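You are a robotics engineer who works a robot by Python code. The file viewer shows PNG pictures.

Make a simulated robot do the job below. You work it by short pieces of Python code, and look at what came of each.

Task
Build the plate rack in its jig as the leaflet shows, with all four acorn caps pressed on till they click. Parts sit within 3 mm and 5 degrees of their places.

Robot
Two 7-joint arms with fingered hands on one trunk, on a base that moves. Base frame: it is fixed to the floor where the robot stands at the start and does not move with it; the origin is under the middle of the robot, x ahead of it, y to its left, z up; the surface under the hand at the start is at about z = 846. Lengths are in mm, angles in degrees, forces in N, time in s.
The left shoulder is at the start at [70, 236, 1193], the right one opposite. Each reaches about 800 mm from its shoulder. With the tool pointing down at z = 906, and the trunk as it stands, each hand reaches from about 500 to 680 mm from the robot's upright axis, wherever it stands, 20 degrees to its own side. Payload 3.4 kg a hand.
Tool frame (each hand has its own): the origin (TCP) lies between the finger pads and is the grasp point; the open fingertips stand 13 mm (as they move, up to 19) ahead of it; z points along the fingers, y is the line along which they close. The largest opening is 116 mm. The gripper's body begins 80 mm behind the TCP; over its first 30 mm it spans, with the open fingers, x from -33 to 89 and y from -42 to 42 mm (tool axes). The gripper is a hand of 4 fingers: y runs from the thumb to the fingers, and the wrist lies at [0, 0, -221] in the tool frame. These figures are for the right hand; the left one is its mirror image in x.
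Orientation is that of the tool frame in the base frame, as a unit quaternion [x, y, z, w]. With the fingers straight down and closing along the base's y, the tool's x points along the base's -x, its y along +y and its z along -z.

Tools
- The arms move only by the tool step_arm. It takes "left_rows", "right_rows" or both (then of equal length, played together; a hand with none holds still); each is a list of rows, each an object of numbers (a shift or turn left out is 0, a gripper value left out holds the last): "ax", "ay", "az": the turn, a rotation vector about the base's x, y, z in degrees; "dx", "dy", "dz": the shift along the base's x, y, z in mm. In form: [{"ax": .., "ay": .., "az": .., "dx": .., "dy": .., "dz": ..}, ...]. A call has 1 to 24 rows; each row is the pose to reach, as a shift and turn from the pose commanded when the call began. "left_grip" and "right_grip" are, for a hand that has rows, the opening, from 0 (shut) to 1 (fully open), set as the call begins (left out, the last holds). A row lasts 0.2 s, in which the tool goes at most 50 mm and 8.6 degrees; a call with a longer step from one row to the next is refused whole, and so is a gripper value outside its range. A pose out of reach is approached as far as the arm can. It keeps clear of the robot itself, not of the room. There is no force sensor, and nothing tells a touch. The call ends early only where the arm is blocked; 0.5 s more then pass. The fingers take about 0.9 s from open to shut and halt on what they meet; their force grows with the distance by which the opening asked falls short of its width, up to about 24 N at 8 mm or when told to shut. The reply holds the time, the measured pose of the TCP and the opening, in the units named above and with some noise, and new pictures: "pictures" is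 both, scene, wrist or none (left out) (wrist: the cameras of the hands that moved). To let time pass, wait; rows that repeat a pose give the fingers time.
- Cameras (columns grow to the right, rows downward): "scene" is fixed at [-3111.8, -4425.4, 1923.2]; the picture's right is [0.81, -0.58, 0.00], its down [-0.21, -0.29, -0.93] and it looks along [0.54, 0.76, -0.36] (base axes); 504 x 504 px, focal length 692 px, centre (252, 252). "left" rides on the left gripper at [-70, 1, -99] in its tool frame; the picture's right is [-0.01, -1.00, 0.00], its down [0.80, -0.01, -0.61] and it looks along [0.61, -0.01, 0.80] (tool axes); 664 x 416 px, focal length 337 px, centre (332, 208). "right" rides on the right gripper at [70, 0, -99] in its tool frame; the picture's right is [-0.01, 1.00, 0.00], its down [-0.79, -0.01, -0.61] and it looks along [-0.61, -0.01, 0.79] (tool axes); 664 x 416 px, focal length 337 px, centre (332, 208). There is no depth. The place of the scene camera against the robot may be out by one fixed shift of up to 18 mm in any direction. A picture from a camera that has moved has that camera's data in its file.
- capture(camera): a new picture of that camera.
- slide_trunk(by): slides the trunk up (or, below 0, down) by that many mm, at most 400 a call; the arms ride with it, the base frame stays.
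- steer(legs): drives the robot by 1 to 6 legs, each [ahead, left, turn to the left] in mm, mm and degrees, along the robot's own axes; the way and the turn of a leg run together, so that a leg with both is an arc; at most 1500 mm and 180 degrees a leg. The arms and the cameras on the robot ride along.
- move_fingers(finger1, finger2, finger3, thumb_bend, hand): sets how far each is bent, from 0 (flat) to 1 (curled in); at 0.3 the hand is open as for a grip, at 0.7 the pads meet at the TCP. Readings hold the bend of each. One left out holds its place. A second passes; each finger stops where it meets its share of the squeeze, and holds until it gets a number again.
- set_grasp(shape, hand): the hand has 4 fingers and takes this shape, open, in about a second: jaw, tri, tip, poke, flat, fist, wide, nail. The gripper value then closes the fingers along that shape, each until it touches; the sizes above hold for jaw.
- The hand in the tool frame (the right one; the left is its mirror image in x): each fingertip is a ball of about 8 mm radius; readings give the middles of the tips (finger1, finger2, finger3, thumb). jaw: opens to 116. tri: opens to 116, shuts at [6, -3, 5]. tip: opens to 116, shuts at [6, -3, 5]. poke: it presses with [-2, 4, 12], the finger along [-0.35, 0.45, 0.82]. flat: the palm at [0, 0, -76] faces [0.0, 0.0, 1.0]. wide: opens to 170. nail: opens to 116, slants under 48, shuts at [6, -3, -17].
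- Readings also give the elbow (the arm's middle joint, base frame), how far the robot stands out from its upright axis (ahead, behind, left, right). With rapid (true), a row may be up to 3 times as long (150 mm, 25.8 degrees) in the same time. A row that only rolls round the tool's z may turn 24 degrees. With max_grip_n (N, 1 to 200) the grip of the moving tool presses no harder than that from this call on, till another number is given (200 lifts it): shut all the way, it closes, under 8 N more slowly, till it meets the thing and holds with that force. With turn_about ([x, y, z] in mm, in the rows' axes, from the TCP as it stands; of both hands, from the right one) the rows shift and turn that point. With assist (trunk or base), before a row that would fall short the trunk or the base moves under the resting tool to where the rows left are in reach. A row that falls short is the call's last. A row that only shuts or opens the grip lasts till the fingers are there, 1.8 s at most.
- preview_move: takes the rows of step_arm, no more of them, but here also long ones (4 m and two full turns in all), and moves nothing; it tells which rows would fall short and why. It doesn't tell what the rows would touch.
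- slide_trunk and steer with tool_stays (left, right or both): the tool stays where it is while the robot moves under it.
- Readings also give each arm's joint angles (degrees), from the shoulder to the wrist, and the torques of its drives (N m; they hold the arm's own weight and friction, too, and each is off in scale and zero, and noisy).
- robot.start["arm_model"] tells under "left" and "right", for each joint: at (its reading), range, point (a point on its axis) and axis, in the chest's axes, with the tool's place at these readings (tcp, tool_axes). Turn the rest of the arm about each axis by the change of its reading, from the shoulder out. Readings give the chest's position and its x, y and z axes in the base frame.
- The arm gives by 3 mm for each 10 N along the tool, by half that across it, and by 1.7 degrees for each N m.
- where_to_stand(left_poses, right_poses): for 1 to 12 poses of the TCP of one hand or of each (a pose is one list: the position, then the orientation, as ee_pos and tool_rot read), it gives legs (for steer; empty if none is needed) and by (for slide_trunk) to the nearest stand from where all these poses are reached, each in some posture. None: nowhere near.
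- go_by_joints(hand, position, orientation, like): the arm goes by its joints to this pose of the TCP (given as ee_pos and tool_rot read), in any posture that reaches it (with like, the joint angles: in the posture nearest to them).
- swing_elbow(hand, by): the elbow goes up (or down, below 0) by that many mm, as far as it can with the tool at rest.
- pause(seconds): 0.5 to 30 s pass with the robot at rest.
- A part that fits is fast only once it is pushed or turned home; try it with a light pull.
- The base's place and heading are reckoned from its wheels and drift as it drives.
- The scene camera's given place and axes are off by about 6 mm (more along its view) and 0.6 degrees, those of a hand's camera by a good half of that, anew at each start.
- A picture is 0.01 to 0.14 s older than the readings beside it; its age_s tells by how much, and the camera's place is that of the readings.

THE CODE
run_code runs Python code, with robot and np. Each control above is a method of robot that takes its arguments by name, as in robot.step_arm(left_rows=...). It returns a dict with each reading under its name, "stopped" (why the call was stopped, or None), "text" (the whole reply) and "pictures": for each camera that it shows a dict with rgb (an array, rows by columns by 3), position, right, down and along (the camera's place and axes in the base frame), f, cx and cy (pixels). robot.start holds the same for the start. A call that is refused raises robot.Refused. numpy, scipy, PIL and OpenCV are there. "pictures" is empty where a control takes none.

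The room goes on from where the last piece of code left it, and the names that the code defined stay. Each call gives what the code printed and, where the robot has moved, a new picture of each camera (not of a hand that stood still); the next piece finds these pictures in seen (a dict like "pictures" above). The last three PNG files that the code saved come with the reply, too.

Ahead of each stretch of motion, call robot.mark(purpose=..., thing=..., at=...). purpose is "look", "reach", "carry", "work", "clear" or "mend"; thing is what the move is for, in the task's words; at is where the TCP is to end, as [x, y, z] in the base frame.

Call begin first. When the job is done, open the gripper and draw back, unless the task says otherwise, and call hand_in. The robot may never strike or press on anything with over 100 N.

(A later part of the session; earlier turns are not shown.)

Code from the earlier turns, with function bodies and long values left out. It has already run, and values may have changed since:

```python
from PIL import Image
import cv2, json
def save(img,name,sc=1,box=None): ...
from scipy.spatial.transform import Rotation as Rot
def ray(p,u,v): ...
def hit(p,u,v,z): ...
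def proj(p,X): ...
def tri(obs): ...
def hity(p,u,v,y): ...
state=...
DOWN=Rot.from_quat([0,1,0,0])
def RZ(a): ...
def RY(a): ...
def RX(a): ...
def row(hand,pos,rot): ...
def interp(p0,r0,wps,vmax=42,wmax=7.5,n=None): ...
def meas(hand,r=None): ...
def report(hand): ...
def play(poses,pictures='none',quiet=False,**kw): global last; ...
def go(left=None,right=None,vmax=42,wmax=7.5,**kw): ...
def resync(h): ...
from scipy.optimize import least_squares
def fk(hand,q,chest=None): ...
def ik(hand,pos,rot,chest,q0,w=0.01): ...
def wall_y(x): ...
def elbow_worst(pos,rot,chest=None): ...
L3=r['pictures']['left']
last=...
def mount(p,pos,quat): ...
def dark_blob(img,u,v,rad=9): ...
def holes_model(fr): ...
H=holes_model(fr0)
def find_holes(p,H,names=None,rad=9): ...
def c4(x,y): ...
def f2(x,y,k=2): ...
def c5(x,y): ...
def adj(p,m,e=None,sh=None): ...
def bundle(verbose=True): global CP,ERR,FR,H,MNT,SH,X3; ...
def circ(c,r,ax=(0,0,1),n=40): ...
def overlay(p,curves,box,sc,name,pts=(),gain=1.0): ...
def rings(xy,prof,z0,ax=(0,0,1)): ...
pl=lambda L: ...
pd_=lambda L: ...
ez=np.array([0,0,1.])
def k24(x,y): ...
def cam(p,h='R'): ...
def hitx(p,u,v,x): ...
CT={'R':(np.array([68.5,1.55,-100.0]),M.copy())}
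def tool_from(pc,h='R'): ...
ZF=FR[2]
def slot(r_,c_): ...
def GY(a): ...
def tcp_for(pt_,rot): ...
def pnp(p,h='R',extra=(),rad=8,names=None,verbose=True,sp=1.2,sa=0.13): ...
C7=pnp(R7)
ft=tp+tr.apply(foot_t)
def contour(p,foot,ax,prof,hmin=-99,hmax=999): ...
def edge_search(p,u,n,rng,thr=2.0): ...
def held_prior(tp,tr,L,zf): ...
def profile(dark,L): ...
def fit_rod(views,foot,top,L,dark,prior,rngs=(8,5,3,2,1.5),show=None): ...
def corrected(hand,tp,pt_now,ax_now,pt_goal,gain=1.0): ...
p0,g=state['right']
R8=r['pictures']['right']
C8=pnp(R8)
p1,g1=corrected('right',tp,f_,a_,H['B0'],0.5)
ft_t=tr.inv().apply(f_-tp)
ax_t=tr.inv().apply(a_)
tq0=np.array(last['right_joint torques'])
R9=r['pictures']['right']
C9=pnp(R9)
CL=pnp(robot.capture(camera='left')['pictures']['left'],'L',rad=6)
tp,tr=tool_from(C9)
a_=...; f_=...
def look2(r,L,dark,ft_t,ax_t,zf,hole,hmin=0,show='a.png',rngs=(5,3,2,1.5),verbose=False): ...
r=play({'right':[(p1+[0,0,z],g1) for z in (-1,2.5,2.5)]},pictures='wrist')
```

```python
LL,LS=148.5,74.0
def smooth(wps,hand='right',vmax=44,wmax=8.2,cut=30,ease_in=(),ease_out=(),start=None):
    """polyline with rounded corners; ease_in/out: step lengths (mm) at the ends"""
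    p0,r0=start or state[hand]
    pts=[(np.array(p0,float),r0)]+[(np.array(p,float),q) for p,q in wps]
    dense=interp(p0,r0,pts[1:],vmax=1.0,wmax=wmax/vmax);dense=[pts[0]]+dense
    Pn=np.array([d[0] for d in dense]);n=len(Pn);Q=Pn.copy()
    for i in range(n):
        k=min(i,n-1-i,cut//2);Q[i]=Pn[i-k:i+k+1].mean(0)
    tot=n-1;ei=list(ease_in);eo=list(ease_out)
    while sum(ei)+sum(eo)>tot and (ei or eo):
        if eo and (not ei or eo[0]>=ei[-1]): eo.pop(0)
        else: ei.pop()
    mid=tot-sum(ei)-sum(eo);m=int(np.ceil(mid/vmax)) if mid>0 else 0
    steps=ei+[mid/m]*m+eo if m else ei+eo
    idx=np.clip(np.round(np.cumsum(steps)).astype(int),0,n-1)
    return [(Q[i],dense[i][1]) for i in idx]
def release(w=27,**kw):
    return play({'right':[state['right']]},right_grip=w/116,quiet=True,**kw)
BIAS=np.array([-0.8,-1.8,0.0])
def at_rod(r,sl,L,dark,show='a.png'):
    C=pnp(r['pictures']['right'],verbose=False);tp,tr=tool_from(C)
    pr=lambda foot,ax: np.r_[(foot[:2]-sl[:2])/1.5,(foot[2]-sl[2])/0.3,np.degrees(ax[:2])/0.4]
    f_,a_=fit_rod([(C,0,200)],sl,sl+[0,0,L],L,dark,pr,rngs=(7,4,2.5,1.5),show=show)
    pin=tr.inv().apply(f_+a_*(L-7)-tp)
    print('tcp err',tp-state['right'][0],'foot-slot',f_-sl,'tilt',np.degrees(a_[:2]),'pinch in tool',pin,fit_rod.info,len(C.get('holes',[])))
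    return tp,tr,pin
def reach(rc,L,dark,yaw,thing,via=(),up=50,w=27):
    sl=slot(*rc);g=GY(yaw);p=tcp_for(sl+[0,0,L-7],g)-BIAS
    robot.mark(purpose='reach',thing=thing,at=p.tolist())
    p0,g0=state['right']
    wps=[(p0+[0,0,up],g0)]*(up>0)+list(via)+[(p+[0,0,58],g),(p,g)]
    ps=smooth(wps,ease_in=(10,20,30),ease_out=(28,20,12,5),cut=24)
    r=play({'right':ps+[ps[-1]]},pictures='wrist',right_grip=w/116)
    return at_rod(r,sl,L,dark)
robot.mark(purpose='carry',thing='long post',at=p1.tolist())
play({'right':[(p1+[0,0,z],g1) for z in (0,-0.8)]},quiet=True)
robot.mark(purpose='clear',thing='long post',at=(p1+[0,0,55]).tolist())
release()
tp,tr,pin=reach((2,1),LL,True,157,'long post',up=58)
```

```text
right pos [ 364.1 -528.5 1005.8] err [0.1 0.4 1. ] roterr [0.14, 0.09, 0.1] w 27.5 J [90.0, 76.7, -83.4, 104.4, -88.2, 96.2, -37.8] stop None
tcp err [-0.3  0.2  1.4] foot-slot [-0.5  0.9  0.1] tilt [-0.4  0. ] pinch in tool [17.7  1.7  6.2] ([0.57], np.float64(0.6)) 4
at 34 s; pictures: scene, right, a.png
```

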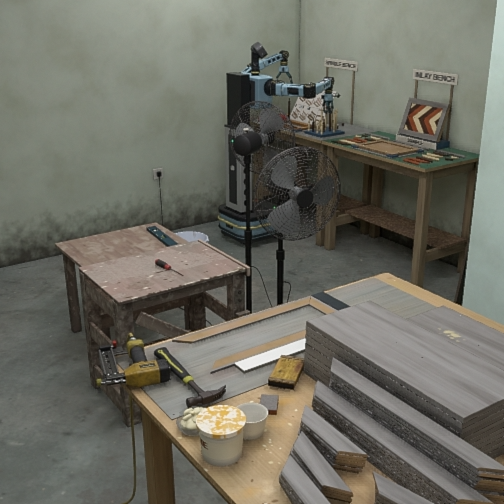

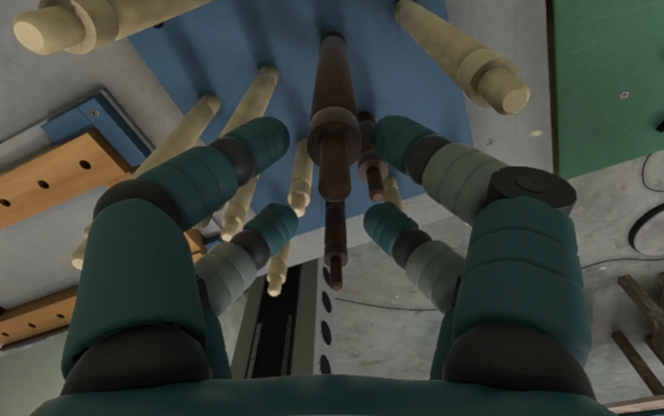

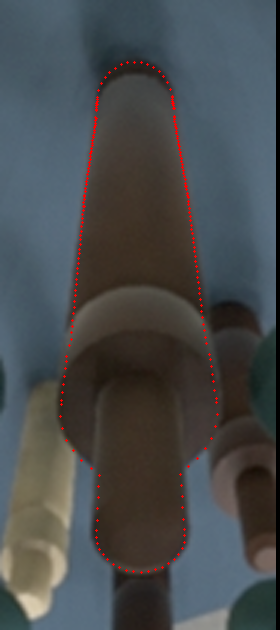

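```python
BIAS=np.zeros(3)
def grip(tr,pin,tol=1.2):
    p0,g=state['right'];d=pin-np.array([18.6,0.3,5.0])
    if np.abs(d[:2]).max()>tol or abs(d[2])>2.5:
        p0=p0+tr.apply(d);play({'right':[(p0,g)]},quiet=True);pin=pin-d
    r=play({'right':[(p0,g)]*2},right_grip=0.0,pictures='wrist',quiet=True)
    print('tips',r['right_fingertips'])
    return r
def carry(r,sl,L,dark,hole,yaw,thing,via,lift=30,tilt=(0,-4.1),hov=21):
    """via: foot positions on the way"""
    tp,tr,pin=at_rod(r,sl,L,dark,show=None)
    zf=tr.inv().apply(sl-tp)[2]-0.3
    ft_t=np.array([18.4+tilt[0],tilt[1],zf]);ax_t=np.array([18.0,0.6,zf-L])-ft_t;ax_t/=np.linalg.norm(ax_t)
    p0,g=state['right'];g2=GY(yaw);g2=Rot.from_rotvec(np.cross(g2.apply(ax_t),[0,0,1]))*g2
    end=H[hole]+[0,0,hov]-g2.apply(ft_t)
    robot.mark(purpose='carry',thing=thing,at=(end-[0,0,hov]).tolist())
    ps=[(p0+[0,0,z],g) for z in (5,14)]
    wps=[(p0+[0,0,lift],g)]+[(np.array(v,float)-g2.apply(ft_t),g2) for v in via]+[(end,g2)]
    ps+=smooth(wps,start=ps[-1],ease_in=(16,28),ease_out=(28,18,10,4),cut=24)
    r=play({'right':ps+[ps[-1]]},pictures='wrist')
    tp,tr,f_,a_=look2(r,L,dark,ft_t,ax_t,zf,hole,hmin=-9,rngs=(8,5,3,2,1.5))
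    return dict(tp=tp,tr=tr,f=f_,a=a_,zf=zf,L=L,dark=dark,hole=hole,thing=thing)
r=grip(tr,pin)
K=carry(r,slot(2,1),LL,True,'B6',157,'long post',via=[[345,-535,985],[345,-420,985],H['B6']+[-5,-15,45]],lift=60)
```

```text
tips [[19.0, 16.6, 4.8], [-19.7, 5.6, 4.9], [-19.4, -6.8, 4.7], [19.0, -13.5, 4.6]]
tcp err [-0.1  0.5  0.8] foot-slot [-0.5  0.6  0.1] tilt [-0.5 -0.3] pinch in tool [18.8  1.8  4.4] ([0.55], np.float64(0.69)) 4
right pos [ 371.9 -309.2 1034.6] err [1.9 0.5 1.8] roterr [0.0, -0.08, 0.1] w 6.1 J [96.3, 44.4, -86.3, 105.8, -83.5, 98.2, -3.5] stop None
tcp err [1.3 1.  2.1] foot-hole [ 1.5 -2.7 23.2] tilt [0.3 0.4] foot in tool [ 20.1  -1.2 145.7] top [19.9  2.7 -2.8] ([0.81, 0.07], np.float64(0.57)) 5 7
at 40 s; pictures: scene, right, a.png
```

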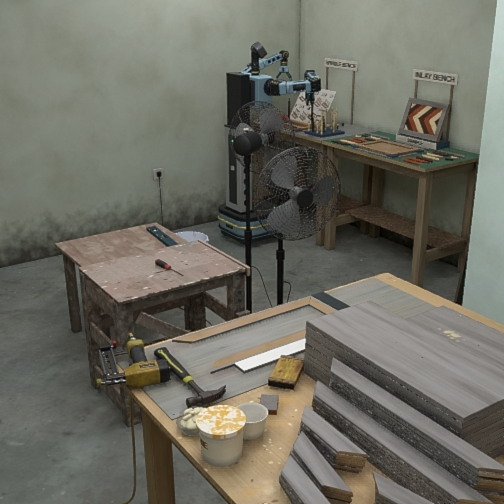

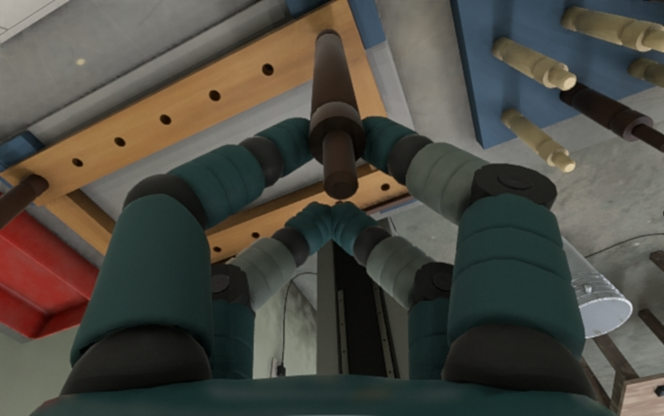

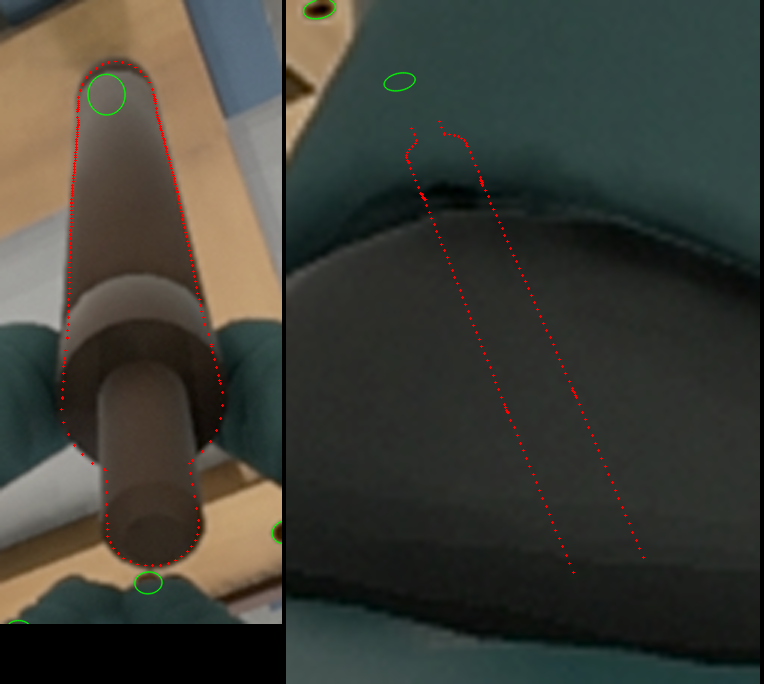

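```python
tL,ML=mount(cam(L3,'L'),[513.8,192.6,1133.0],(RZ(45)*DOWN).as_quat());print(tL)
CT['L']=(np.array([-69.0,-0.4,-98.2]),ML.copy())
def virt(h,pos,rot):
    t,M_=CT[h];Rc=rot.as_matrix()@M_
    return dict(position=np.array(pos)+rot.apply(t),right=Rc[:,0],down=Rc[:,1],along=Rc[:,2],f=337.2,cx=332,cy=208)
for pos,rot in [([515,190,1130],RZ(45)*DOWN),([515,180,1130],RZ(64)*DOWN),([515,175,1130],RZ(64)*RY(10)*DOWN),([500,170,1100],RZ(66)*RY(12)*DOWN)]:
    v=virt('L',pos,rot);print(v['position'],elbow_worst(pos,rot))
    print('  ',{k:np.round(proj(v,[H[k],H[k]+[0,0,120 if k[0]=='B' else 60]])).tolist() for k in ('B0','B3','B6','F0','F6')})
```

```text
[-68.    1.  -98.6]
[ 564.1  238.5 1228.2] (array([ 225.7,  214.8, 1264.4]), np.float64(556.2146438201713))
   {'B0': [[378.0, 228.0], [390.0, 297.0]], 'B3': [[434.0, 278.0], [456.0, 348.0]], 'B6': [[478.0, 317.0], [505.0, 386.0]], 'F0': [[308.0, 274.0], [306.0, 306.0]], 'F6': [[413.0, 347.0], [419.0, 377.0]]}
[ 545.6  241.8 1228.2] (array([ 226.5,  213.2, 1264.6]), np.float64(554.5094498743913))
   {'B0': [[317.0, 228.0], [313.0, 297.0]], 'B3': [[354.0, 289.0], [359.0, 359.0]], 'B6': [[382.0, 334.0], [392.0, 402.0]], 'F0': [[233.0, 257.0], [223.0, 288.0]], 'F6': [[315.0, 351.0], [314.0, 381.0]]}
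[ 552.6  251.2 1214.7] (array([ 242.1,  176.1, 1265.4]), np.float64(574.9076149680051))
   {'B0': [[315.0, 182.0], [312.0, 252.0]], 'B3': [[353.0, 239.0], [356.0, 305.0]], 'B6': [[379.0, 280.0], [386.0, 340.0]], 'F0': [[233.0, 209.0], [224.0, 240.0]], 'F6': [[315.0, 294.0], [314.0, 321.0]]}
[ 536.1  250.1 1181.7] (array([ 223.8,  226. , 1247.9]), np.float64(555.3354308757562))
   {'B0': [[317.0, 182.0], [314.0, 260.0]], 'B3': [[353.0, 241.0], [357.0, 312.0]], 'B6': [[378.0, 281.0], [384.0, 345.0]], 'F0': [[228.0, 208.0], [218.0, 243.0]], 'F6': [[311.0, 294.0], [310.0, 323.0]]}
at 40 s; pictures: none, as the robot has not moved
```

```python
robot.mark(purpose='look',thing='holes of the frame',at=[503,175,1112])
r2=go(left=[([503,175,1112],RZ(62)*RY(8)*DOWN)],pictures='wrist');print(r2['left_elbow'],r2['stands out'])
r2=robot.capture(camera='right')
def remeasure(K,r,show='a.png',hmin=-9,rngs=(5,3,2,1.5)):
    ft_t=K['tr'].inv().apply(K['f']-K['tp']);ax_t=K['tr'].inv().apply(K['a'])
    K['tp'],K['tr'],K['f'],K['a']=look2(r,K['L'],K['dark'],ft_t,ax_t,K['zf'],K['hole'],hmin=hmin,show=show,rngs=rngs)
remeasure(K,r2)
```

```text
left pos [ 502.7  179.1 1114.5] err [-0.3  4.1  2.5] roterr [-0.15, -0.19, 0.2] w 116.1 J [102.9, 36.3, -84.3, 45.6, -83.7, 108.8, -15.8] stop None
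[219.0, 226.7, 1248.7] [661.0, 263.0, 437.0, 472.0]
tcp err [0.6 0.  2.5] foot-hole [ 1.3 -3.7 23.6] tilt [0.1 0.4] foot in tool [ 20.5  -1.2 145.6] top [20.   2.8 -2.8] ([0.72, -0.04], np.float64(0.71)) 5 6
at 41 s; pictures: scene, left, a.png
```

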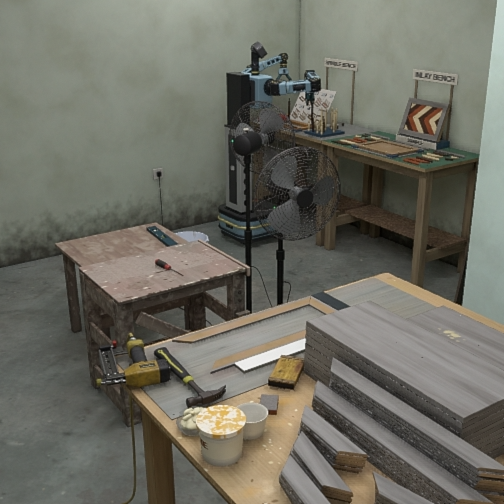

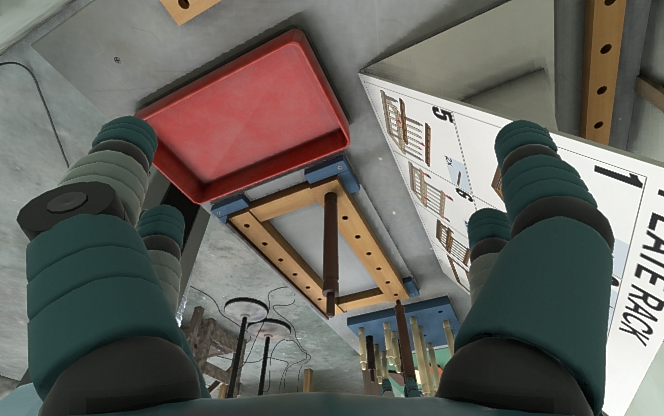

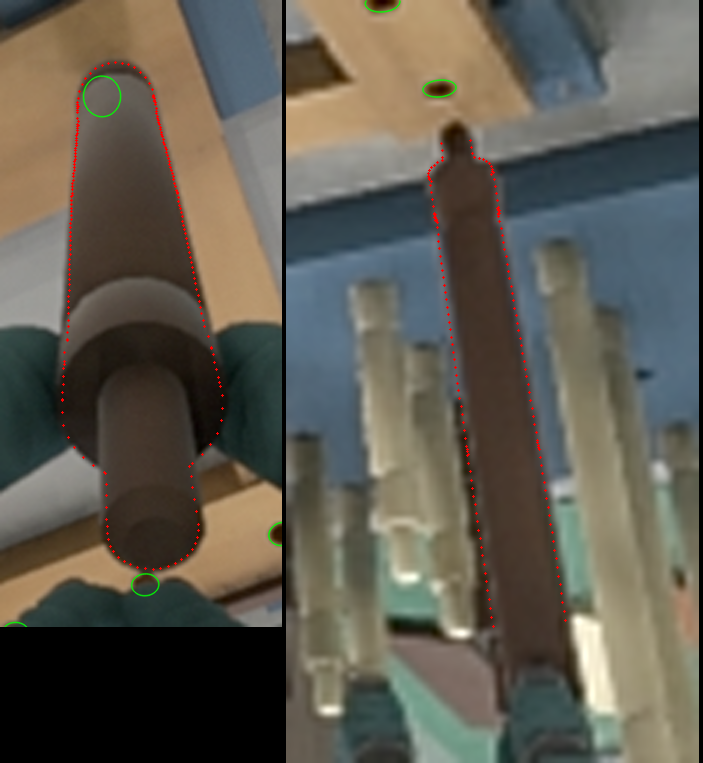

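```python
def find_holes(p,H,names=None,rad=9):
    out={}
    for k,X in H.items():
        if (names and k not in names) or k in FILLED: continue
        u,v=proj(p,X);dv=np.array(p['position'])-X;D=np.linalg.norm(dv)
        if dv@np.array(p['along'])>0: continue
        e=proj(p,circ(X,4.5));ea=2*np.sqrt(cv2.contourArea(e.astype(np.float32))/np.pi);ext=np.abs(e-[u,v]).max()
        rd=int(np.ceil(ext+2.2))
        if not(rd<u<664-rd and rd<v<416-rd): continue
        b=dark_blob(p['rgb'],u,v,rd,minarea=0.3*np.pi*(ea*3)**2)
        if b is not None and np.hypot(b[0]-u,b[1]-v)<5 and 0.82*ea-0.3<b[2]<1.2*ea+0.5:
            q=proj(p,circ(X,9.0))-[u,v]+b[:2];q=np.round(q-0.5).astype(int)
            if q.min()<0 or q[:,0].max()>663 or q[:,1].max()>415: continue
            ring=p['rgb'][q[:,1],q[:,0]].astype(float)
            if np.mean((ring[:,0]>1.4*ring[:,2])&(ring[:,0]>1.12*ring[:,1])&(ring[:,0]>65))>0.9: out[k]=b
    return out
def dark_blob(img,u,v,rad=9,minarea=300):
    g=img[...,0].astype(float)
    for it in range(2):
        x0,y0=int(np.floor(u))-rad,int(np.floor(v))-rad
        if x0<0 or y0<0 or x0+2*rad+1>g.shape[1] or y0+2*rad+1>g.shape[0]: return None
        W=cv2.resize(g[y0:y0+2*rad+1,x0:x0+2*rad+1],None,fx=6,fy=6,interpolation=cv2.INTER_CUBIC)
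        bg=np.median(np.r_[W[0],W[-1],W[:,0],W[:,-1]]);lo=np.percentile(W,2)
        if bg-lo<20: return None
        n,lab,st,ce=cv2.connectedComponentsWithStats((W<lo+0.68*(bg-lo)).astype(np.uint8))
        if n<2: return None
        k=1+np.argmin(np.linalg.norm(ce[1:]-W.shape[0]/2,axis=1)+1000*(st[1:,4]<minarea))
        u,v=x0+(ce[k][0]+.5)/6,y0+(ce[k][1]+.5)/6
    return u,v,2*np.sqrt(st[k,4]/np.pi)/6
FILLED={'B0'}
CL=pnp(robot.capture(camera='left')['pictures']['left'],'L');C=pnp(r2['pictures']['right'])
def align(K,h=18):
    p1,g1=corrected('right',K['tp'],K['f'],K['a'],H[K['hole']]+[0,0,h])
    r=play({'right':[(p1,g1)]*2},pictures='wrist',quiet=True);remeasure(K,r);return r
robot.mark(purpose='carry',thing='long post',at=(state['right'][0]-[0,0,22]).tolist())
r=align(K)
```

```text
pnp ['B1', 'B2', 'B3', 'B4', 'B5', 'B6', 'F0', 'F1', 'F2', 'F3', 'F4', 'F5'] e [-0.44, 0.92, 0.61, 0.03, -0.05, -0.15] res [0.1, 0.1, 0.1, 0.1, 0.0, 0.1, 0.1, 0.1, 0.0, 0.1, 0.1, 0.0]
pnp ['B1', 'B2', 'B3', 'B4', 'B5', 'F6'] e [0.64, 0.56, 0.29, -0.05, 0.02, -0.02] res [0.0, 0.0, 0.0, 0.0, 0.1, 0.1]
tcp err [0.8 0.1 1. ] foot-hole [ 0.7 -0.3 16.6] tilt [-0.1  0.1] foot in tool [ 20.9  -1.2 145.5] top [20.1  2.7 -2.9] ([0.66, -0.15], np.float64(0.56)) 6 11
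at 42 s; pictures: scene, right, a.png
```

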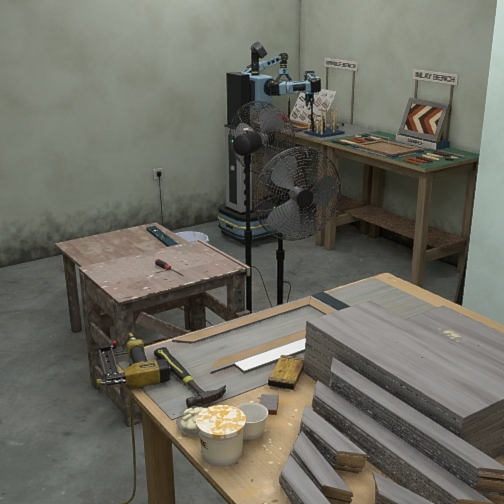

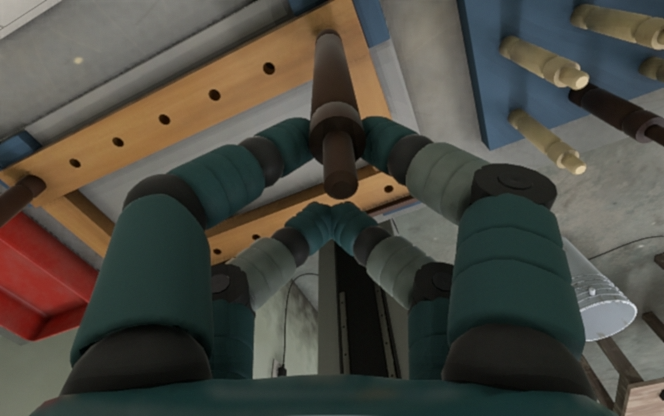

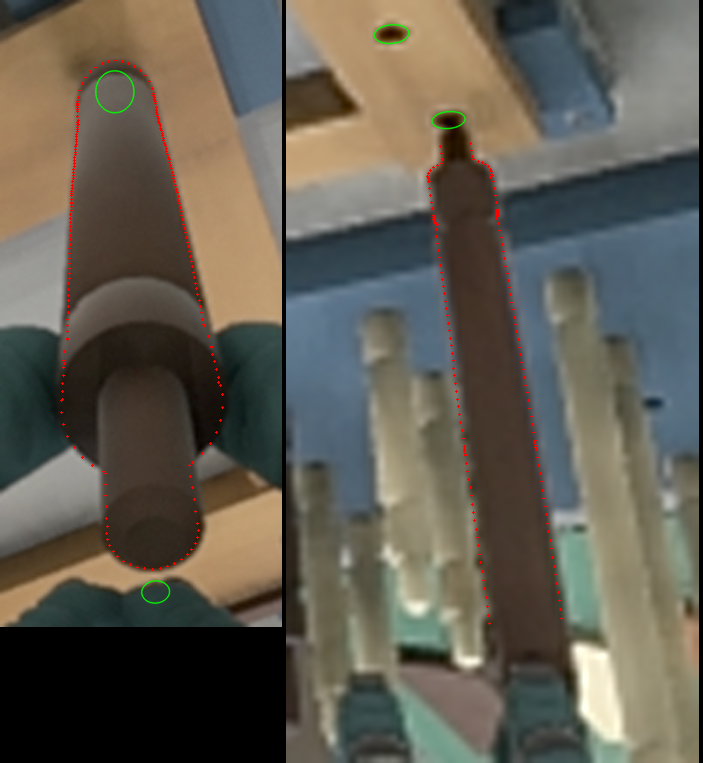

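```python
def insert(K):
    h=K['f'][2]-H[K['hole']][2]
    p1,g1=corrected('right',K['tp'],K['f'],K['a'],H[K['hole']],0.7)
    zs=[z for z in (18.5,) if z<h-0.5] or [h-0.3]
    if np.linalg.norm((K['f']-H[K['hole']])[:2])>1.5: zs=zs+[min(zs[0],17)]
    zs+=[14,9,4,0,-1.5]
    tq0=np.array(last['right_joint torques'])
    r=play({'right':[(p1+[0,0,z],g1) for z in zs]},pictures='wrist',quiet=True)
    FILLED.add(K['hole']);print('dtorque',np.array(last['right_joint torques'])-tq0,r['stopped'])
    remeasure(K,r,hmin=0,show='b.png')
    d=K['f']-H[K['hole']];ok=abs(d[2])<1.6 and np.linalg.norm(d[:2])<2.0
    print('SEATED' if ok else 'NOT SEATED');return ok
insert(K)
```

```text
dtorque [-1.6  0.3 -1.5  0.1 -0.  -0.   0. ] None
tcp err [ 0.6 -0.2  2.4] foot-hole [ 0.4 -0.6  0. ] tilt [-0.2  0.3] foot in tool [ 21.1  -1.  145.5] top [20.1  2.2 -3. ] ([0.5, -0.19], np.float64(0.53)) 6 11
SEATED
at 43 s; pictures: scene, right, b.png
```

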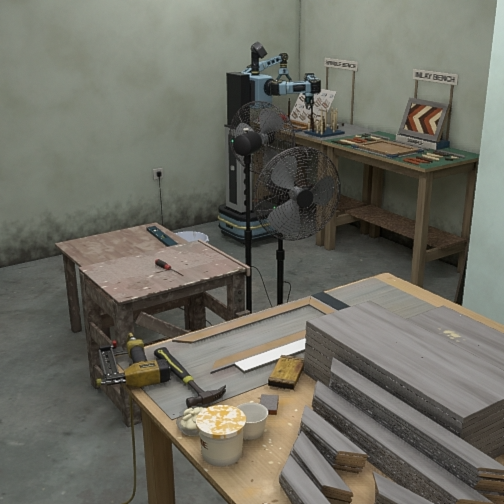

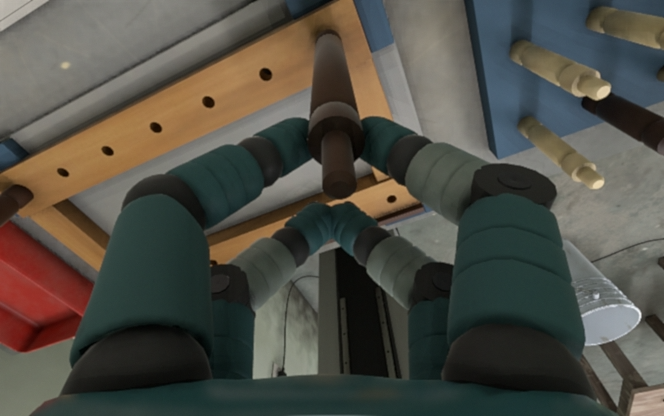

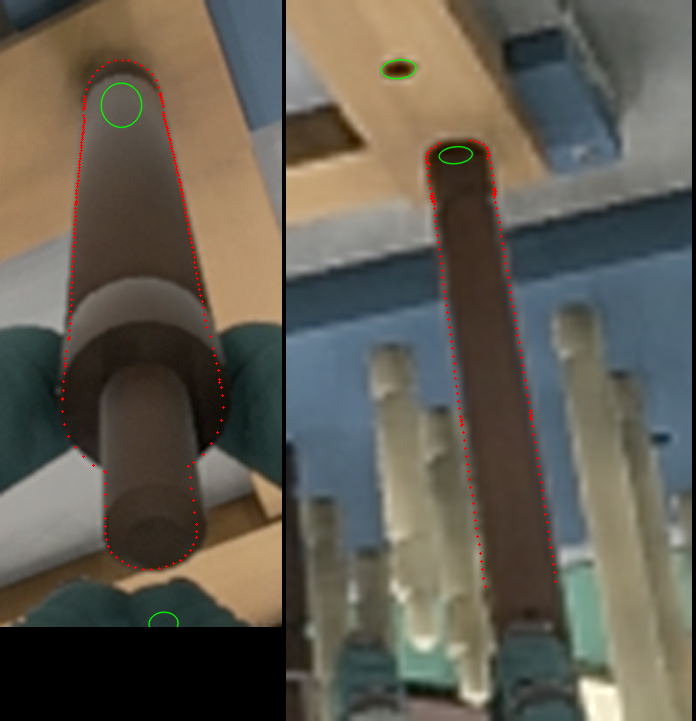

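```python
STAND={(0,0):(LS,False),(0,1):(LS,False),(0,2):(LS,True),(0,3):(LS,False),(1,1):(LS,True),(1,2):(LS,False),(1,3):(LS,False),
       (2,0):(LL,False),(2,2):(LL,False),(2,3):(LL,False),(3,1):(LL,False),(3,2):(LL,False)}
EXTRA=[]
def rod_spheres(foot,L,dark,ax=ez,lower=False):
    r_=8.7 if dark else 7.1
    hs=np.arange(r_*0.6,L-r_*0.5,4.);ht=np.arange(L,L+(21.5 if dark else 11),3.);hl=np.arange(-12,1,3.) if lower else np.zeros(0)
    return np.c_[foot+np.outer(np.r_[hs,ht,hl],ax),np.r_[np.full(len(hs),r_),np.full(len(ht)+len(hl),4.)]]
def obstacles(skip=()):
    O={k:rod_spheres(slot(*k),*v) for k,v in STAND.items() if k not in skip}
    O.update({k:rod_spheres(H[k],LL if k[0]=='B' else LS,k[1] in '06') for k in FILLED if k not in skip})
    O.update(dict(EXTRA))
    return O
def hand_spheres(w,mir=1,camw=30):
    t=w/2+8;S=[]
    for x in (19,-19):
        for sy in (1,-1):
            ch=np.array([[x,sy*t,5,8.3],[x,sy*(0.85*t+11.5),-11,9.8],[x,sy*(0.48*t+36.5),-38,13],[x,sy*26,-79,14]])
            for a,b in zip(ch[:-1],ch[1:]): S+=[a+(b-a)*f for f in np.linspace(0,1,7)]
    for z in (-90,-110,-130,-150,-170):
        S+=[[x,y,z,10] for x in np.linspace(-23,23,5) for y in np.linspace(-32,32,7)]
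    for z in (-90,-110): S+=[[mir*x,y,z,10] for x in np.linspace(33,79,5) for y in np.linspace(-camw+10,camw-10,5)]
    return np.array(S)
def clearance(ps,w,skip=(),held=None,mir=1,start=None,O=None):
    S=hand_spheres(w,mir)
    if held is not None: S=np.r_[S,held]
    O=O or obstacles(skip);best=(999,None,None)
    seq=[start or ps[0]]+list(ps);dense=[]
    for a,b in zip(seq[:-1],seq[1:]): dense+=interp(a[0],a[1],[b],vmax=6,wmax=3)
    for p,q in dense:
        W=p+q.apply(S[:,:3])
        for k,o in O.items():
            if np.min(np.linalg.norm(o[:,:2]-p[:2],axis=1))>260: continue
            d=(np.linalg.norm(W[:,None]-o[None,:,:3],axis=2)-S[:,3:]-o[None,:,3]).min()
            if d<best[0]: best=(round(float(d),1),k,np.round(p).tolist())
    return best
def plan_reach(rc,yaw,via=(),up=58,w=27,dz=0,top=58):
    L,dark=STAND[rc];sl=slot(*rc);g=GY(yaw);p=tcp_for(sl+[0,0,L-7+dz],g)
    p0,g0=state['right']
    wps=[(p0+[0,0,up],g0)]*(up>0)+[(np.array(v,float),g) for v in via]+[(p+[0,0,top],g),(p,g)]
    ps=smooth(wps,ease_in=(10,20,30),ease_out=(28,20,12,5),cut=24)
    c=clearance(ps,w,start=state['right']);c2=clearance(ps[2:-2],w,start=ps[1],skip=(rc,));print('rows',len(ps),'clearance',c,c2,clearance(ps[-3:],w,skip=(rc,)))
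    return ps,c
def reach(rc,yaw,thing,w=27,**kw):
    ps,c=plan_reach(rc,yaw,w=w,**kw);assert c[0]>1.0
    robot.mark(purpose='clear',thing=K['thing'],at=ps[2][0].tolist());release(w)
    robot.mark(purpose='reach',thing=thing,at=ps[-1][0].tolist())
    r=play({'right':ps+[ps[-1]]},pictures='wrist',quiet=True)
    return at_rod(r,slot(*rc),*STAND[rc])
tp,tr,pin=reach((0,2),157,'short post',via=[[290,-400,1050]],top=50)
```

```text
rows 12 clearance (2.6, 'B6', [368.0, -307.0, 1014.0]) (8.3, 'B6', [368.0, -307.0, 1044.0]) (8.2, (0, 3), [245.0, -477.0, 930.0])
tcp err [-0.8 -1.  -0.3] foot-slot [-0.3 -0.3  0.1] tilt [-0.3  0.2] pinch in tool [18.7 -0.9  4.5] ([0.58], np.float64(0.64)) 1
at 47 s; pictures: scene, right, a.png
```

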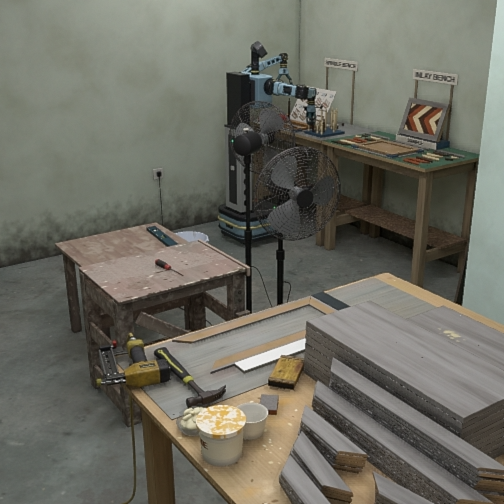

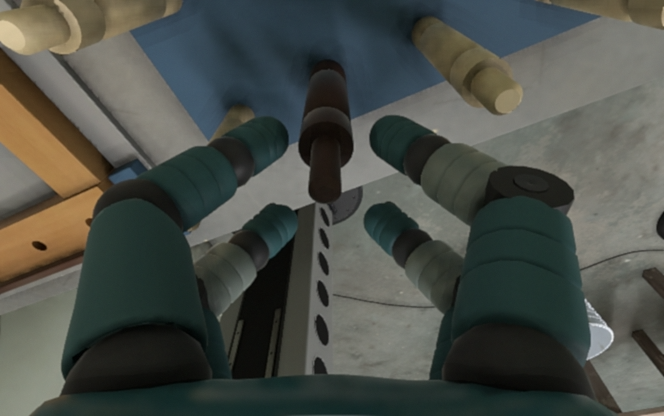

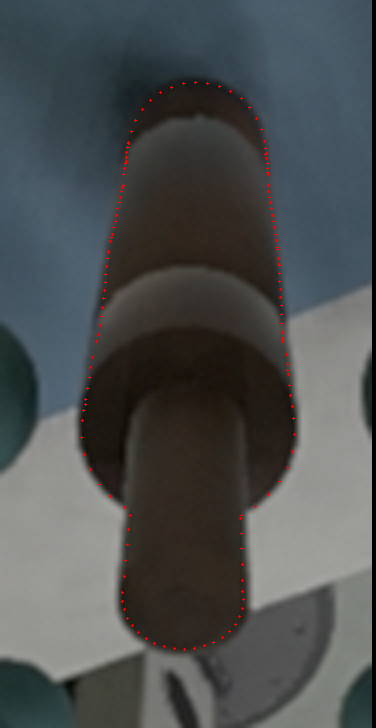

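```python
def carry(r,rc,hole,yaw,thing,via,lift=34,tiltdeg=1.55,hov=22):
    L,dark=STAND[rc];sl=slot(*rc)
    tp,tr,pin=at_rod(r,sl,L,dark,show=None)
    zf=tr.inv().apply(sl-tp)[2]-0.3
    top_t=np.array([pin[0],pin[1]+0.4,zf-L]);ft_t=np.array([pin[0]+0.3,top_t[1]-L*np.radians(tiltdeg),zf]);ax_t=top_t-ft_t;ax_t/=np.linalg.norm(ax_t)
    p0,g=state['right'];g2=GY(yaw);g2=Rot.from_rotvec(np.cross(g2.apply(ax_t),[0,0,1]))*g2
    end=H[hole]+[0,0,hov]-g2.apply(ft_t)
    ps=[(p0+[0,0,z],g) for z in (5,14)]
    wps=[(p0+[0,0,lift],g)]+[(np.array(v,float)-g2.apply(ft_t),g2) for v in via]+[(end,g2)]
    ps+=smooth(wps,start=ps[-1],ease_in=(16,28),ease_out=(28,18,10,4),cut=24)
    c=clearance(ps,12,skip=(rc,),held=rod_spheres(ft_t,L,dark,ax_t,True),start=state['right']);print('rows',len(ps),'clearance',c);assert c[0]>4
    robot.mark(purpose='carry',thing=thing,at=(end-[0,0,hov]).tolist())
    del STAND[rc]
    r=play({'right':ps+[ps[-1]]},pictures='wrist',quiet=True)
    tp,tr,f_,a_=look2(r,L,dark,ft_t,ax_t,zf,hole,hmin=-9,rngs=(8,5,3,2,1.5))
    return dict(tp=tp,tr=tr,f=f_,a=a_,zf=zf,L=L,dark=dark,hole=hole,thing=thing)
r=grip(tr,pin,tol=1.5)
K=carry(r,(0,2),'F0',157,'short post',via=[[228,-470,915],[228,-400,925],H['F0']+[-3,-40,48]],lift=38)
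```

```text
tips [[19.3, 17.0, 4.1], [-18.6, 5.8, 4.8], [-18.5, -9.6, 4.8], [18.8, -15.0, 4.2]]
tcp err [-0.9 -1.  -0.1] foot-slot [-0.3 -0.9 -0. ] tilt [-0.2 -0.7] pinch in tool [19.6  0.5  4.8] ([-0.23], np.float64(0.95)) 1
rows 18 clearance (13.3, (0, 3), [245.0, -477.0, 935.0])
tcp err [ -21.9 -431.3   28.6] foot-hole [ -21.4 -430.4   50.8] tilt [-1.1 -1.4] foot in tool [20.1 -1.9 71.3] top [19.1  2.1 -2.6] ([0.64, -0.25], np.float64(0.57)) 3 11
at 51 s; pictures: scene, right, a.png
```

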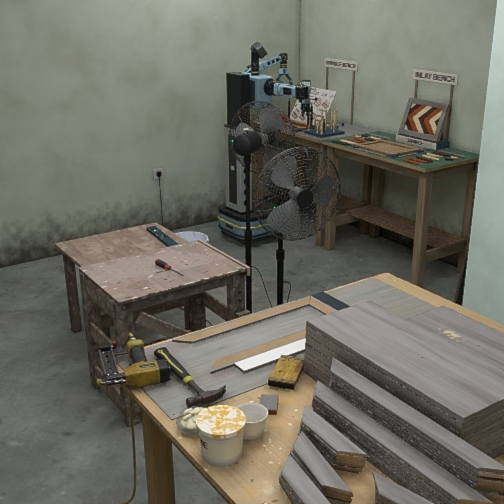

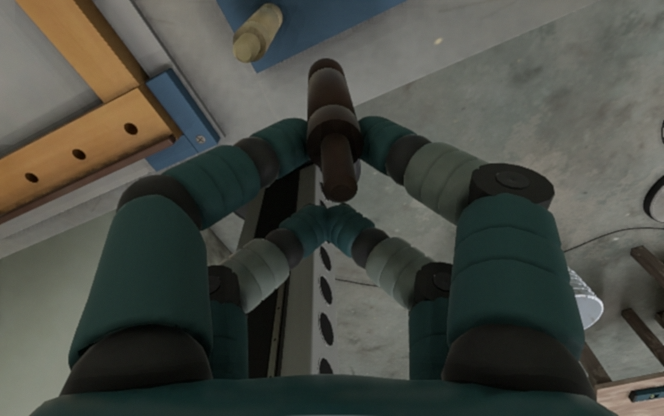

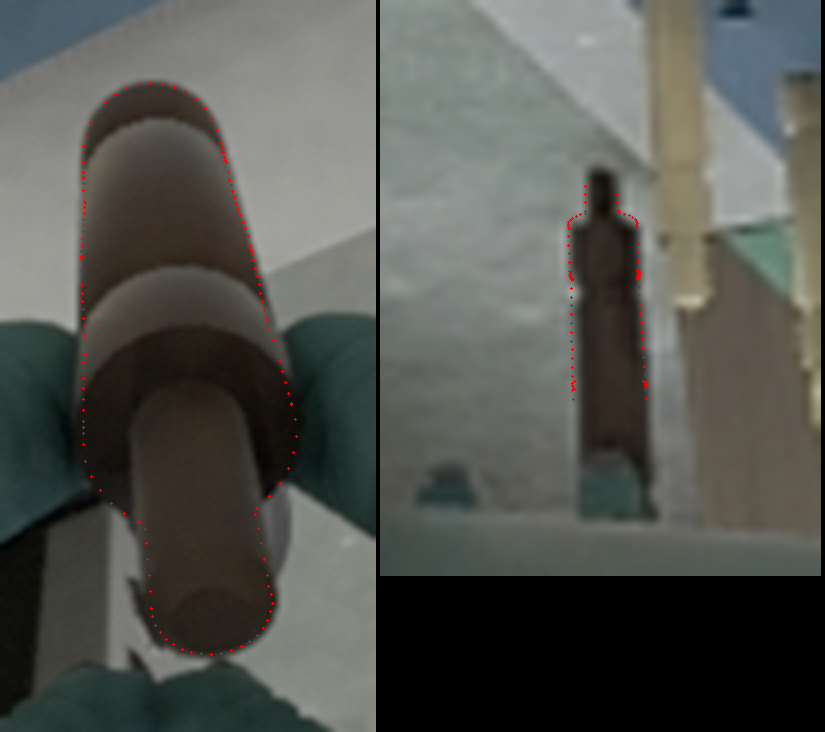

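```python
print(last['text'])
```

```text
time_s: 50.9
left_ee_pos: [502.0, 179.0, 1113.9]
left_tool_rot: [-0.514, 0.855, -0.038, -0.059]
left_gripper_width: 116.1
left_shape: jaw
left_bend: [0.3, 0.3, 0.3, 0.3]
left_fingertips: [[-18.5, 65.9, 4.5], [19.5, 66.0, 4.5], [19.2, -65.8, 5.1], [-18.9, -66.1, 5.3]]
left_joint angles: [102.8, 36.0, -84.4, 45.0, -83.8, 108.8, -16.2]
left_joint torques: [14.45, -1.49, 4.07, 0.34, -0.04, 0.33, -0.03]
left_elbow: [221.1, 227.5, 1247.8]
right_ee_pos: [214.9, -447.5, 988.6]
right_tool_rot: [0.977, -0.213, -0.006, 0.01]
right_gripper_width: 9.8
right_shape: jaw
right_bend: [0.66, 0.72, 0.71, 0.66]
right_fingertips: [[19.2, 14.6, 4.2], [-18.6, 3.1, 3.1], [-19.2, -6.1, 3.1], [19.6, -11.4, 3.1]]
right_joint angles: [86.7, 93.9, -82.5, 144.2, -86.6, 93.6, -15.0]
right_joint torques: [4.33, 0.45, 5.23, 0.54, -0.04, -0.01, 0.1]
right_elbow: [-2.3, -660.0, 1198.4]
right hand out of reach, approached as far as the arm can: row 5 (row 5: joint 4 at its end (1 is at the shoulder); short by 8.0 mm and 0.0 degrees)
right joints allow a turn about the tool's z of: [180.0, -150.0]
trunk travel left (down, up): [-701.0, 239.0]
robot x, y, heading: [-79.7, -147.3, -0.0]
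stands out: [661.0, 263.0, 435.0, 576.0]
chest position: [-76.4, -148.4, 1193.0]
chest axes: [[1.0, 0.0005, -0.0025], [-0.0005, 1.0, 0.0003], [0.0025, -0.0003, 1.0]]
at 51 s; pictures: none, as the robot has not moved
```

```python
def reach_d(ps,hand='right'):
    S=np.array(last['chest position'])+np.array([67.5,-234.2 if hand=='right' else 238,0])
    d=[np.linalg.norm(p-221*q.apply([0,0,1])-S) for p,q in ps];return round(min(d)),round(max(d))
def preview(ps,hand='right'):
    k=ps if len(ps)<=24 else ps[1::2]+[ps[-1]]
    t=robot.preview_move(**{hand+'_rows':[row(hand,p,q) for p,q in k[:24]]})['text']
    ok=t.startswith('every row is in reach')
    if not ok: print(t)
    return ok
class Short(Exception): pass
def play(poses,pictures='none',quiet=False,check=True,**kw):
    global last
    N=len(next(iter(poses.values())))
    if check and N>3:
        for h,v in poses.items(): assert preview(v,h)
    for i in range(0,N,24):
        a={h+'_rows':[row(h,p,q) for p,q in v[i:i+24]] for h,v in poses.items()}
        k=dict(kw) if i==0 else {}
        last=robot.step_arm(pictures=pictures if i+24>=N else 'none',**a,**k)
        for h,v in poses.items(): state[h]=(np.array(v[i:i+24][-1][0],float),v[i:i+24][-1][1])
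        if last['stopped'] or 'out of reach' in last['text']:
            print('STOPPED',last['text'])
            for h in poses: resync(h)
            raise Short()
    if not quiet:
        for h in poses: report(h)
    return last
state['right']=(K['tp'].copy(),K['tr'])
ft_t=K['tr'].inv().apply(K['f']-K['tp']);ax_t=K['tr'].inv().apply(K['a'])
g2=GY(157);g2=Rot.from_rotvec(np.cross(g2.apply(ax_t),[0,0,1]))*g2
wps=[(np.array(v,float)-g2.apply(ft_t),g2) for v in ([238,-462,985],[285,-420,990],[285,-330,960],H['F0']+[3,-40,52],H['F0']+[0,0,30])]
ps=smooth(wps,ease_in=(16,28),ease_out=(28,18,10,4),cut=24)
print(reach_d(ps),clearance(ps,12,held=rod_spheres(ft_t,LS,True,ax_t,True),start=state['right']))
robot.mark(purpose='mend',thing='short post',at=(wps[-1][0]-[0,0,30]).tolist())
r=play({'right':ps+[ps[-1]]},pictures='wrist')
remeasure(K,r)
```

```text
(240, 454) (21.5, (0, 3), [215.0, -449.0, 993.0])
right pos [242.  -13.6 963.5] err [ 4.5  2.8 -4. ] roterr [-0.02, -0.1, -0.01] w 9.8 J [90.8, -9.5, -92.0, 88.0, -87.0, 90.1, 32.0] stop None
tcp err [ 1.6  1.1 -3.5] foot-hole [ 2.4  0.3 26.4] tilt [-0.3  0.5] foot in tool [21.2 -1.6 71.4] top [19.6  2.1 -2.5] ([0.21, -0.05], np.float64(0.86)) 1 11
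at 55 s; pictures: scene, right, a.png
```

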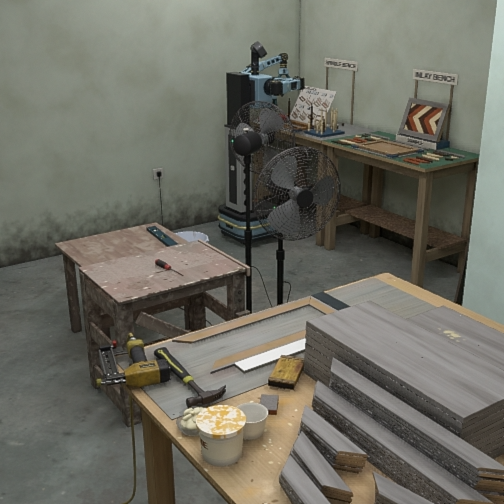

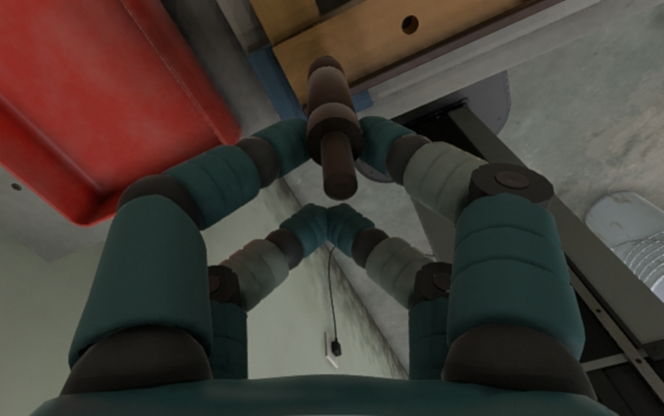

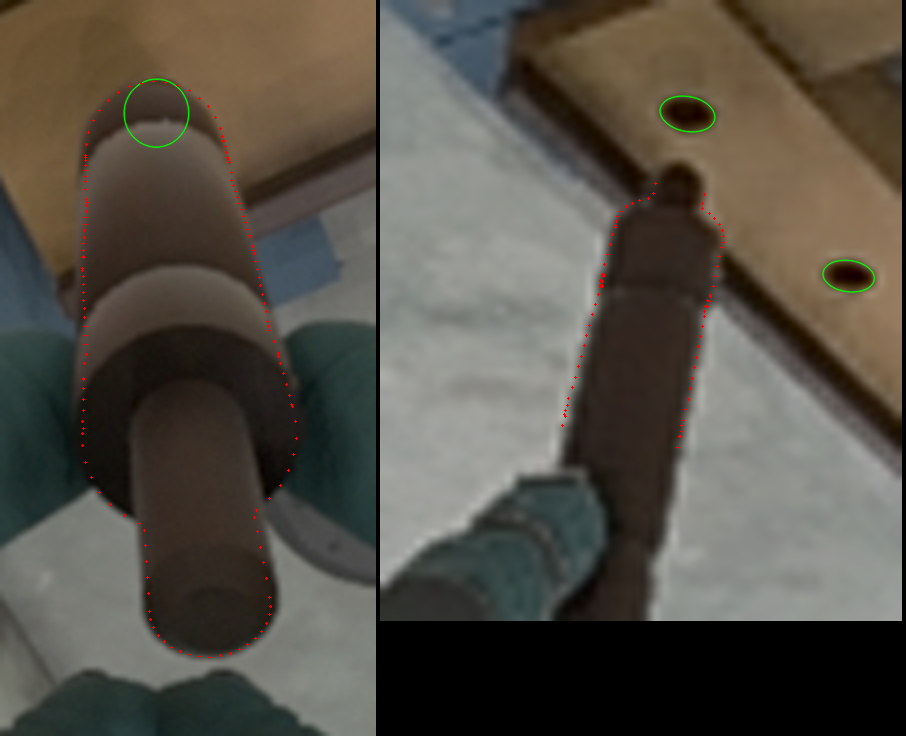

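```python
state['right']=(state['right'][0]+[2.5,1.5,-3.8],state['right'][1])
def profile(dark,L):
    if dark: return [(-16,2.5),(-14,4),(-0.01,4),(0,8.6),(12,8.6),(12.01,8.2),(L/2,8.9),(L-12.01,8.2),(L-12,8.6),(L,8.6),(L+0.01,4.1),(L+23.2,4.1),(L+24.7,2.6)]
    return [(-16,2.5),(-12,4),(-0.01,4),(0,7.1),(12,7.1),(12.01,6.7),(L/2,7.3),(L-12.01,6.7),(L-12,7.1),(L,7.1),(L+0.01,4.4),(L+10,4.4),(L+14.2,2.6)]
def draw_fit(views,foot,ax,prof,show):
    ims=[]
    for p,h0,h1 in views:
        X,n,hh=contour(p,foot,ax,prof,h0,h1);u=proj(p,X);lo=np.maximum(u.min(0)-20,0).astype(int);hi=(u.max(0)+20).astype(int);sc=min(9,max(3,int(700/(hi[1]-lo[1]))))
        im=overlay(p,[(circ(H[k],4.5),(0,255,0)) for k in H if k not in FILLED],(*lo,*hi),sc,None,gain=1.2)
        for a in u: cv2.circle(im,tuple(np.round((a-lo)*sc-.5).astype(int).tolist()),1,(255,0,0),-1)
        ims.append(im)
    hh_=max(i.shape[0] for i in ims);Image.fromarray(np.concatenate([np.pad(i,((0,hh_-i.shape[0]),(0,4),(0,0))) for i in ims],1)).save(show)
def avg_capture(c,n=3):
    ps=[robot.capture(camera=c)['pictures'][c] for i in range(n)]
    q=dict(ps[-1]);q['rgb']=np.mean([p['rgb'] for p in ps],0).round().astype(np.uint8);return q
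def look2(r,L,dark,ft_t,ax_t,zf,hole,hmin=0,show='a.png',rngs=(5,3,2,1.5),verbose=False,useL=True):
    pr=robot.capture(camera='right')['pictures']['right']
    C=pnp(pr,verbose=verbose);CL=pnp(robot.capture(camera='left')['pictures']['left'],'L',verbose=verbose)
    o=C.get('holes',{});XH=np.array([H[k] for k in o]).reshape(-1,3);UH=np.array([v[:2] for v in o.values()]).reshape(-1,2)
    prof=profile(dark,L);ft=np.array(ft_t,float);at=np.array(ax_t,float);e=np.zeros(6);C0=cam(pr);Z6=np.zeros(6)
    e[:3]=C['position']-C0['position'];e[3:]=np.degrees(Rot.from_matrix(np.array([C['right'],C['down'],C['along']]).T@np.array([C0['right'],C0['down'],C0['along']])).as_rotvec())
    pm,qm=meas('right')
    for rng in rngs:
        C=adj(C0,Z6,e);tp,tr=tool_from(C);foot=tp+tr.apply(ft);ax=tr.apply(at);D=[]
        views=[(C,0,200)]+[(CL,hmin,L-26)]*useL
        for j,(p,h0,h1) in enumerate(views):
            X,n,hh=contour(p,foot,ax,prof,h0,h1);u=proj(p,X);off,w,co,ci=edge_search(p,u,n,rng if j==0 else max(1.3,rng*0.55))
            w=w*~((co[:,1]>co[:,0]*1.08)&(co[:,1]>co[:,2]*0.985))*~(ci[:,1]>ci[:,0]*1.08)
            if j==0: w=w*np.where(hh<1,1.5,np.where(hh>L-13,0.6,1))
            D.append((tr.inv().apply(X-foot),n,u+n*off[:,None],w))
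        def f(x):
            Cx=adj(C0,Z6,x[5:11]);tp,tr=tool_from(Cx);Rm=Rot.from_rotvec([x[3]/L,x[4]/L,0]);out=[];f1=ft+x[:3];b=f1+Rm.apply(at)*(zf-5)
            for j,(X,n,eg,w) in enumerate(D):
                d=(((proj((Cx,CL)[j],tp+tr.apply(f1+Rm.apply(X)))-eg)*n).sum(1)+x[11+j])/(0.25*rng+0.1)
                out.append(0.5*w*np.sign(d)*np.sqrt(np.log1p(d*d)))
            return np.concatenate(out+[[(f1[2]-zf)/0.25,(b[0]-19)/1.5,(b[1]-0.8)/1.5],x[11:]/0.5,((proj(Cx,XH)-UH)/0.2).ravel(),x[5:11]/np.array([1.2]*3+[0.13]*3),(tp-pm)/1.2])
        s_=least_squares(f,np.r_[np.zeros(5),e,0,0]);x=s_.x
        ft=ft+x[:3];at=Rot.from_rotvec([x[3]/L,x[4]/L,0]).apply(at);e=x[5:11]
    C=adj(C0,Z6,e);tp,tr=tool_from(C);f_=tp+tr.apply(ft);a_=tr.apply(at)
    if show: draw_fit([(C,0,200),(CL,hmin,L-26)],f_,a_,prof,show)
    print('tcp err',tp-state['right'][0],'foot-hole',f_-H[hole],'tilt',np.degrees(a_[:2]),'foot in tool',ft,'top',ft+at*L,'bias',x[11:],'e',e,'holes',len(o),len(CL.get('holes',[])))
    return tp,tr,f_,a_
remeasure(K,None)
```

```text
tcp err [-0.5 -0.4  1. ] foot-hole [ 2.7  0.6 27.1] tilt [-0.2  0.2] foot in tool [21.1 -1.8 71.4] top [19.6  2.1 -2.5] bias [-0.  -0.1] e [ 0.9  0.1  0.5  0.   0.1 -0.1] holes 1 11
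at 55 s; pictures: a.png
```

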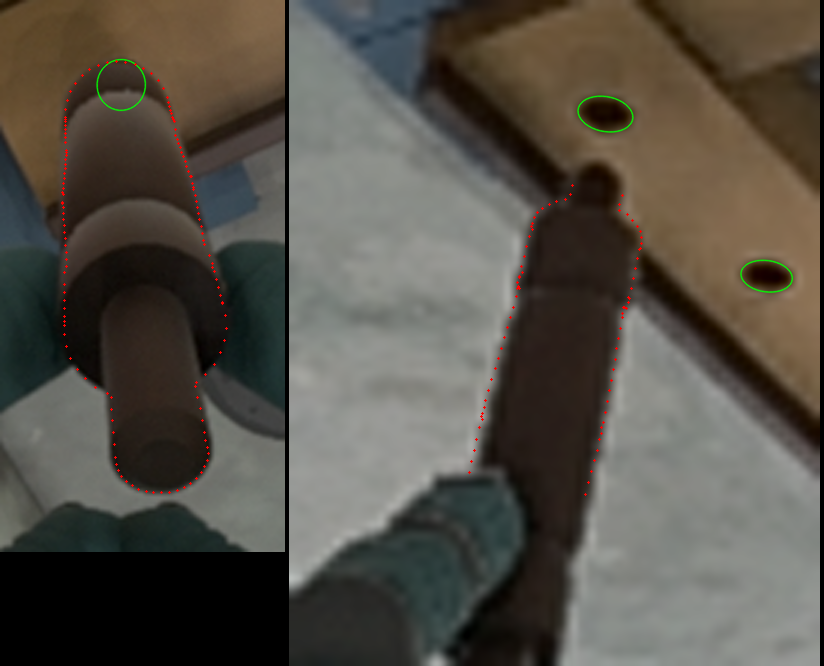

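```python
def place(K):
    robot.mark(purpose='carry',thing=K['thing'],at=(state['right'][0]-[0,0,K['f'][2]-ZF]).tolist())
    for i in range(2):
        if np.linalg.norm((K['f']-H[K['hole']])[:2])>(2.0 if i==0 else 1.6): align(K,19)
    assert np.linalg.norm((K['f']-H[K['hole']])[:2])<2.01
    return insert(K)
place(K)
```

```text
tcp err [-0.9 -1.3  2.2] foot-hole [-0.8 -1.2 20.1] tilt [0.3 0.1] foot in tool [21.1 -1.7 71.4] top [19.7  2.1 -2.5] bias [-0.3 -0.1] e [ 0.5 -0.3 -0.5  0.   0.  -0. ] holes 1 10
dtorque [-0.2 -1.  -0.2 -0.1 -0.  -0.  -0. ] None
tcp err [-2.1 -1.3  3.3] foot-hole [-0.1 -0.4 -0.3] tilt [-0.8  0.4] foot in tool [21.8 -1.6 71.4] top [19.6  2.1 -2.5] bias [-0.  -0.1] e [ 0.9 -1.   0.1 -0.   0.  -0. ] holes 1 10
SEATED
at 58 s; pictures: scene, right, a.png, b.png
```

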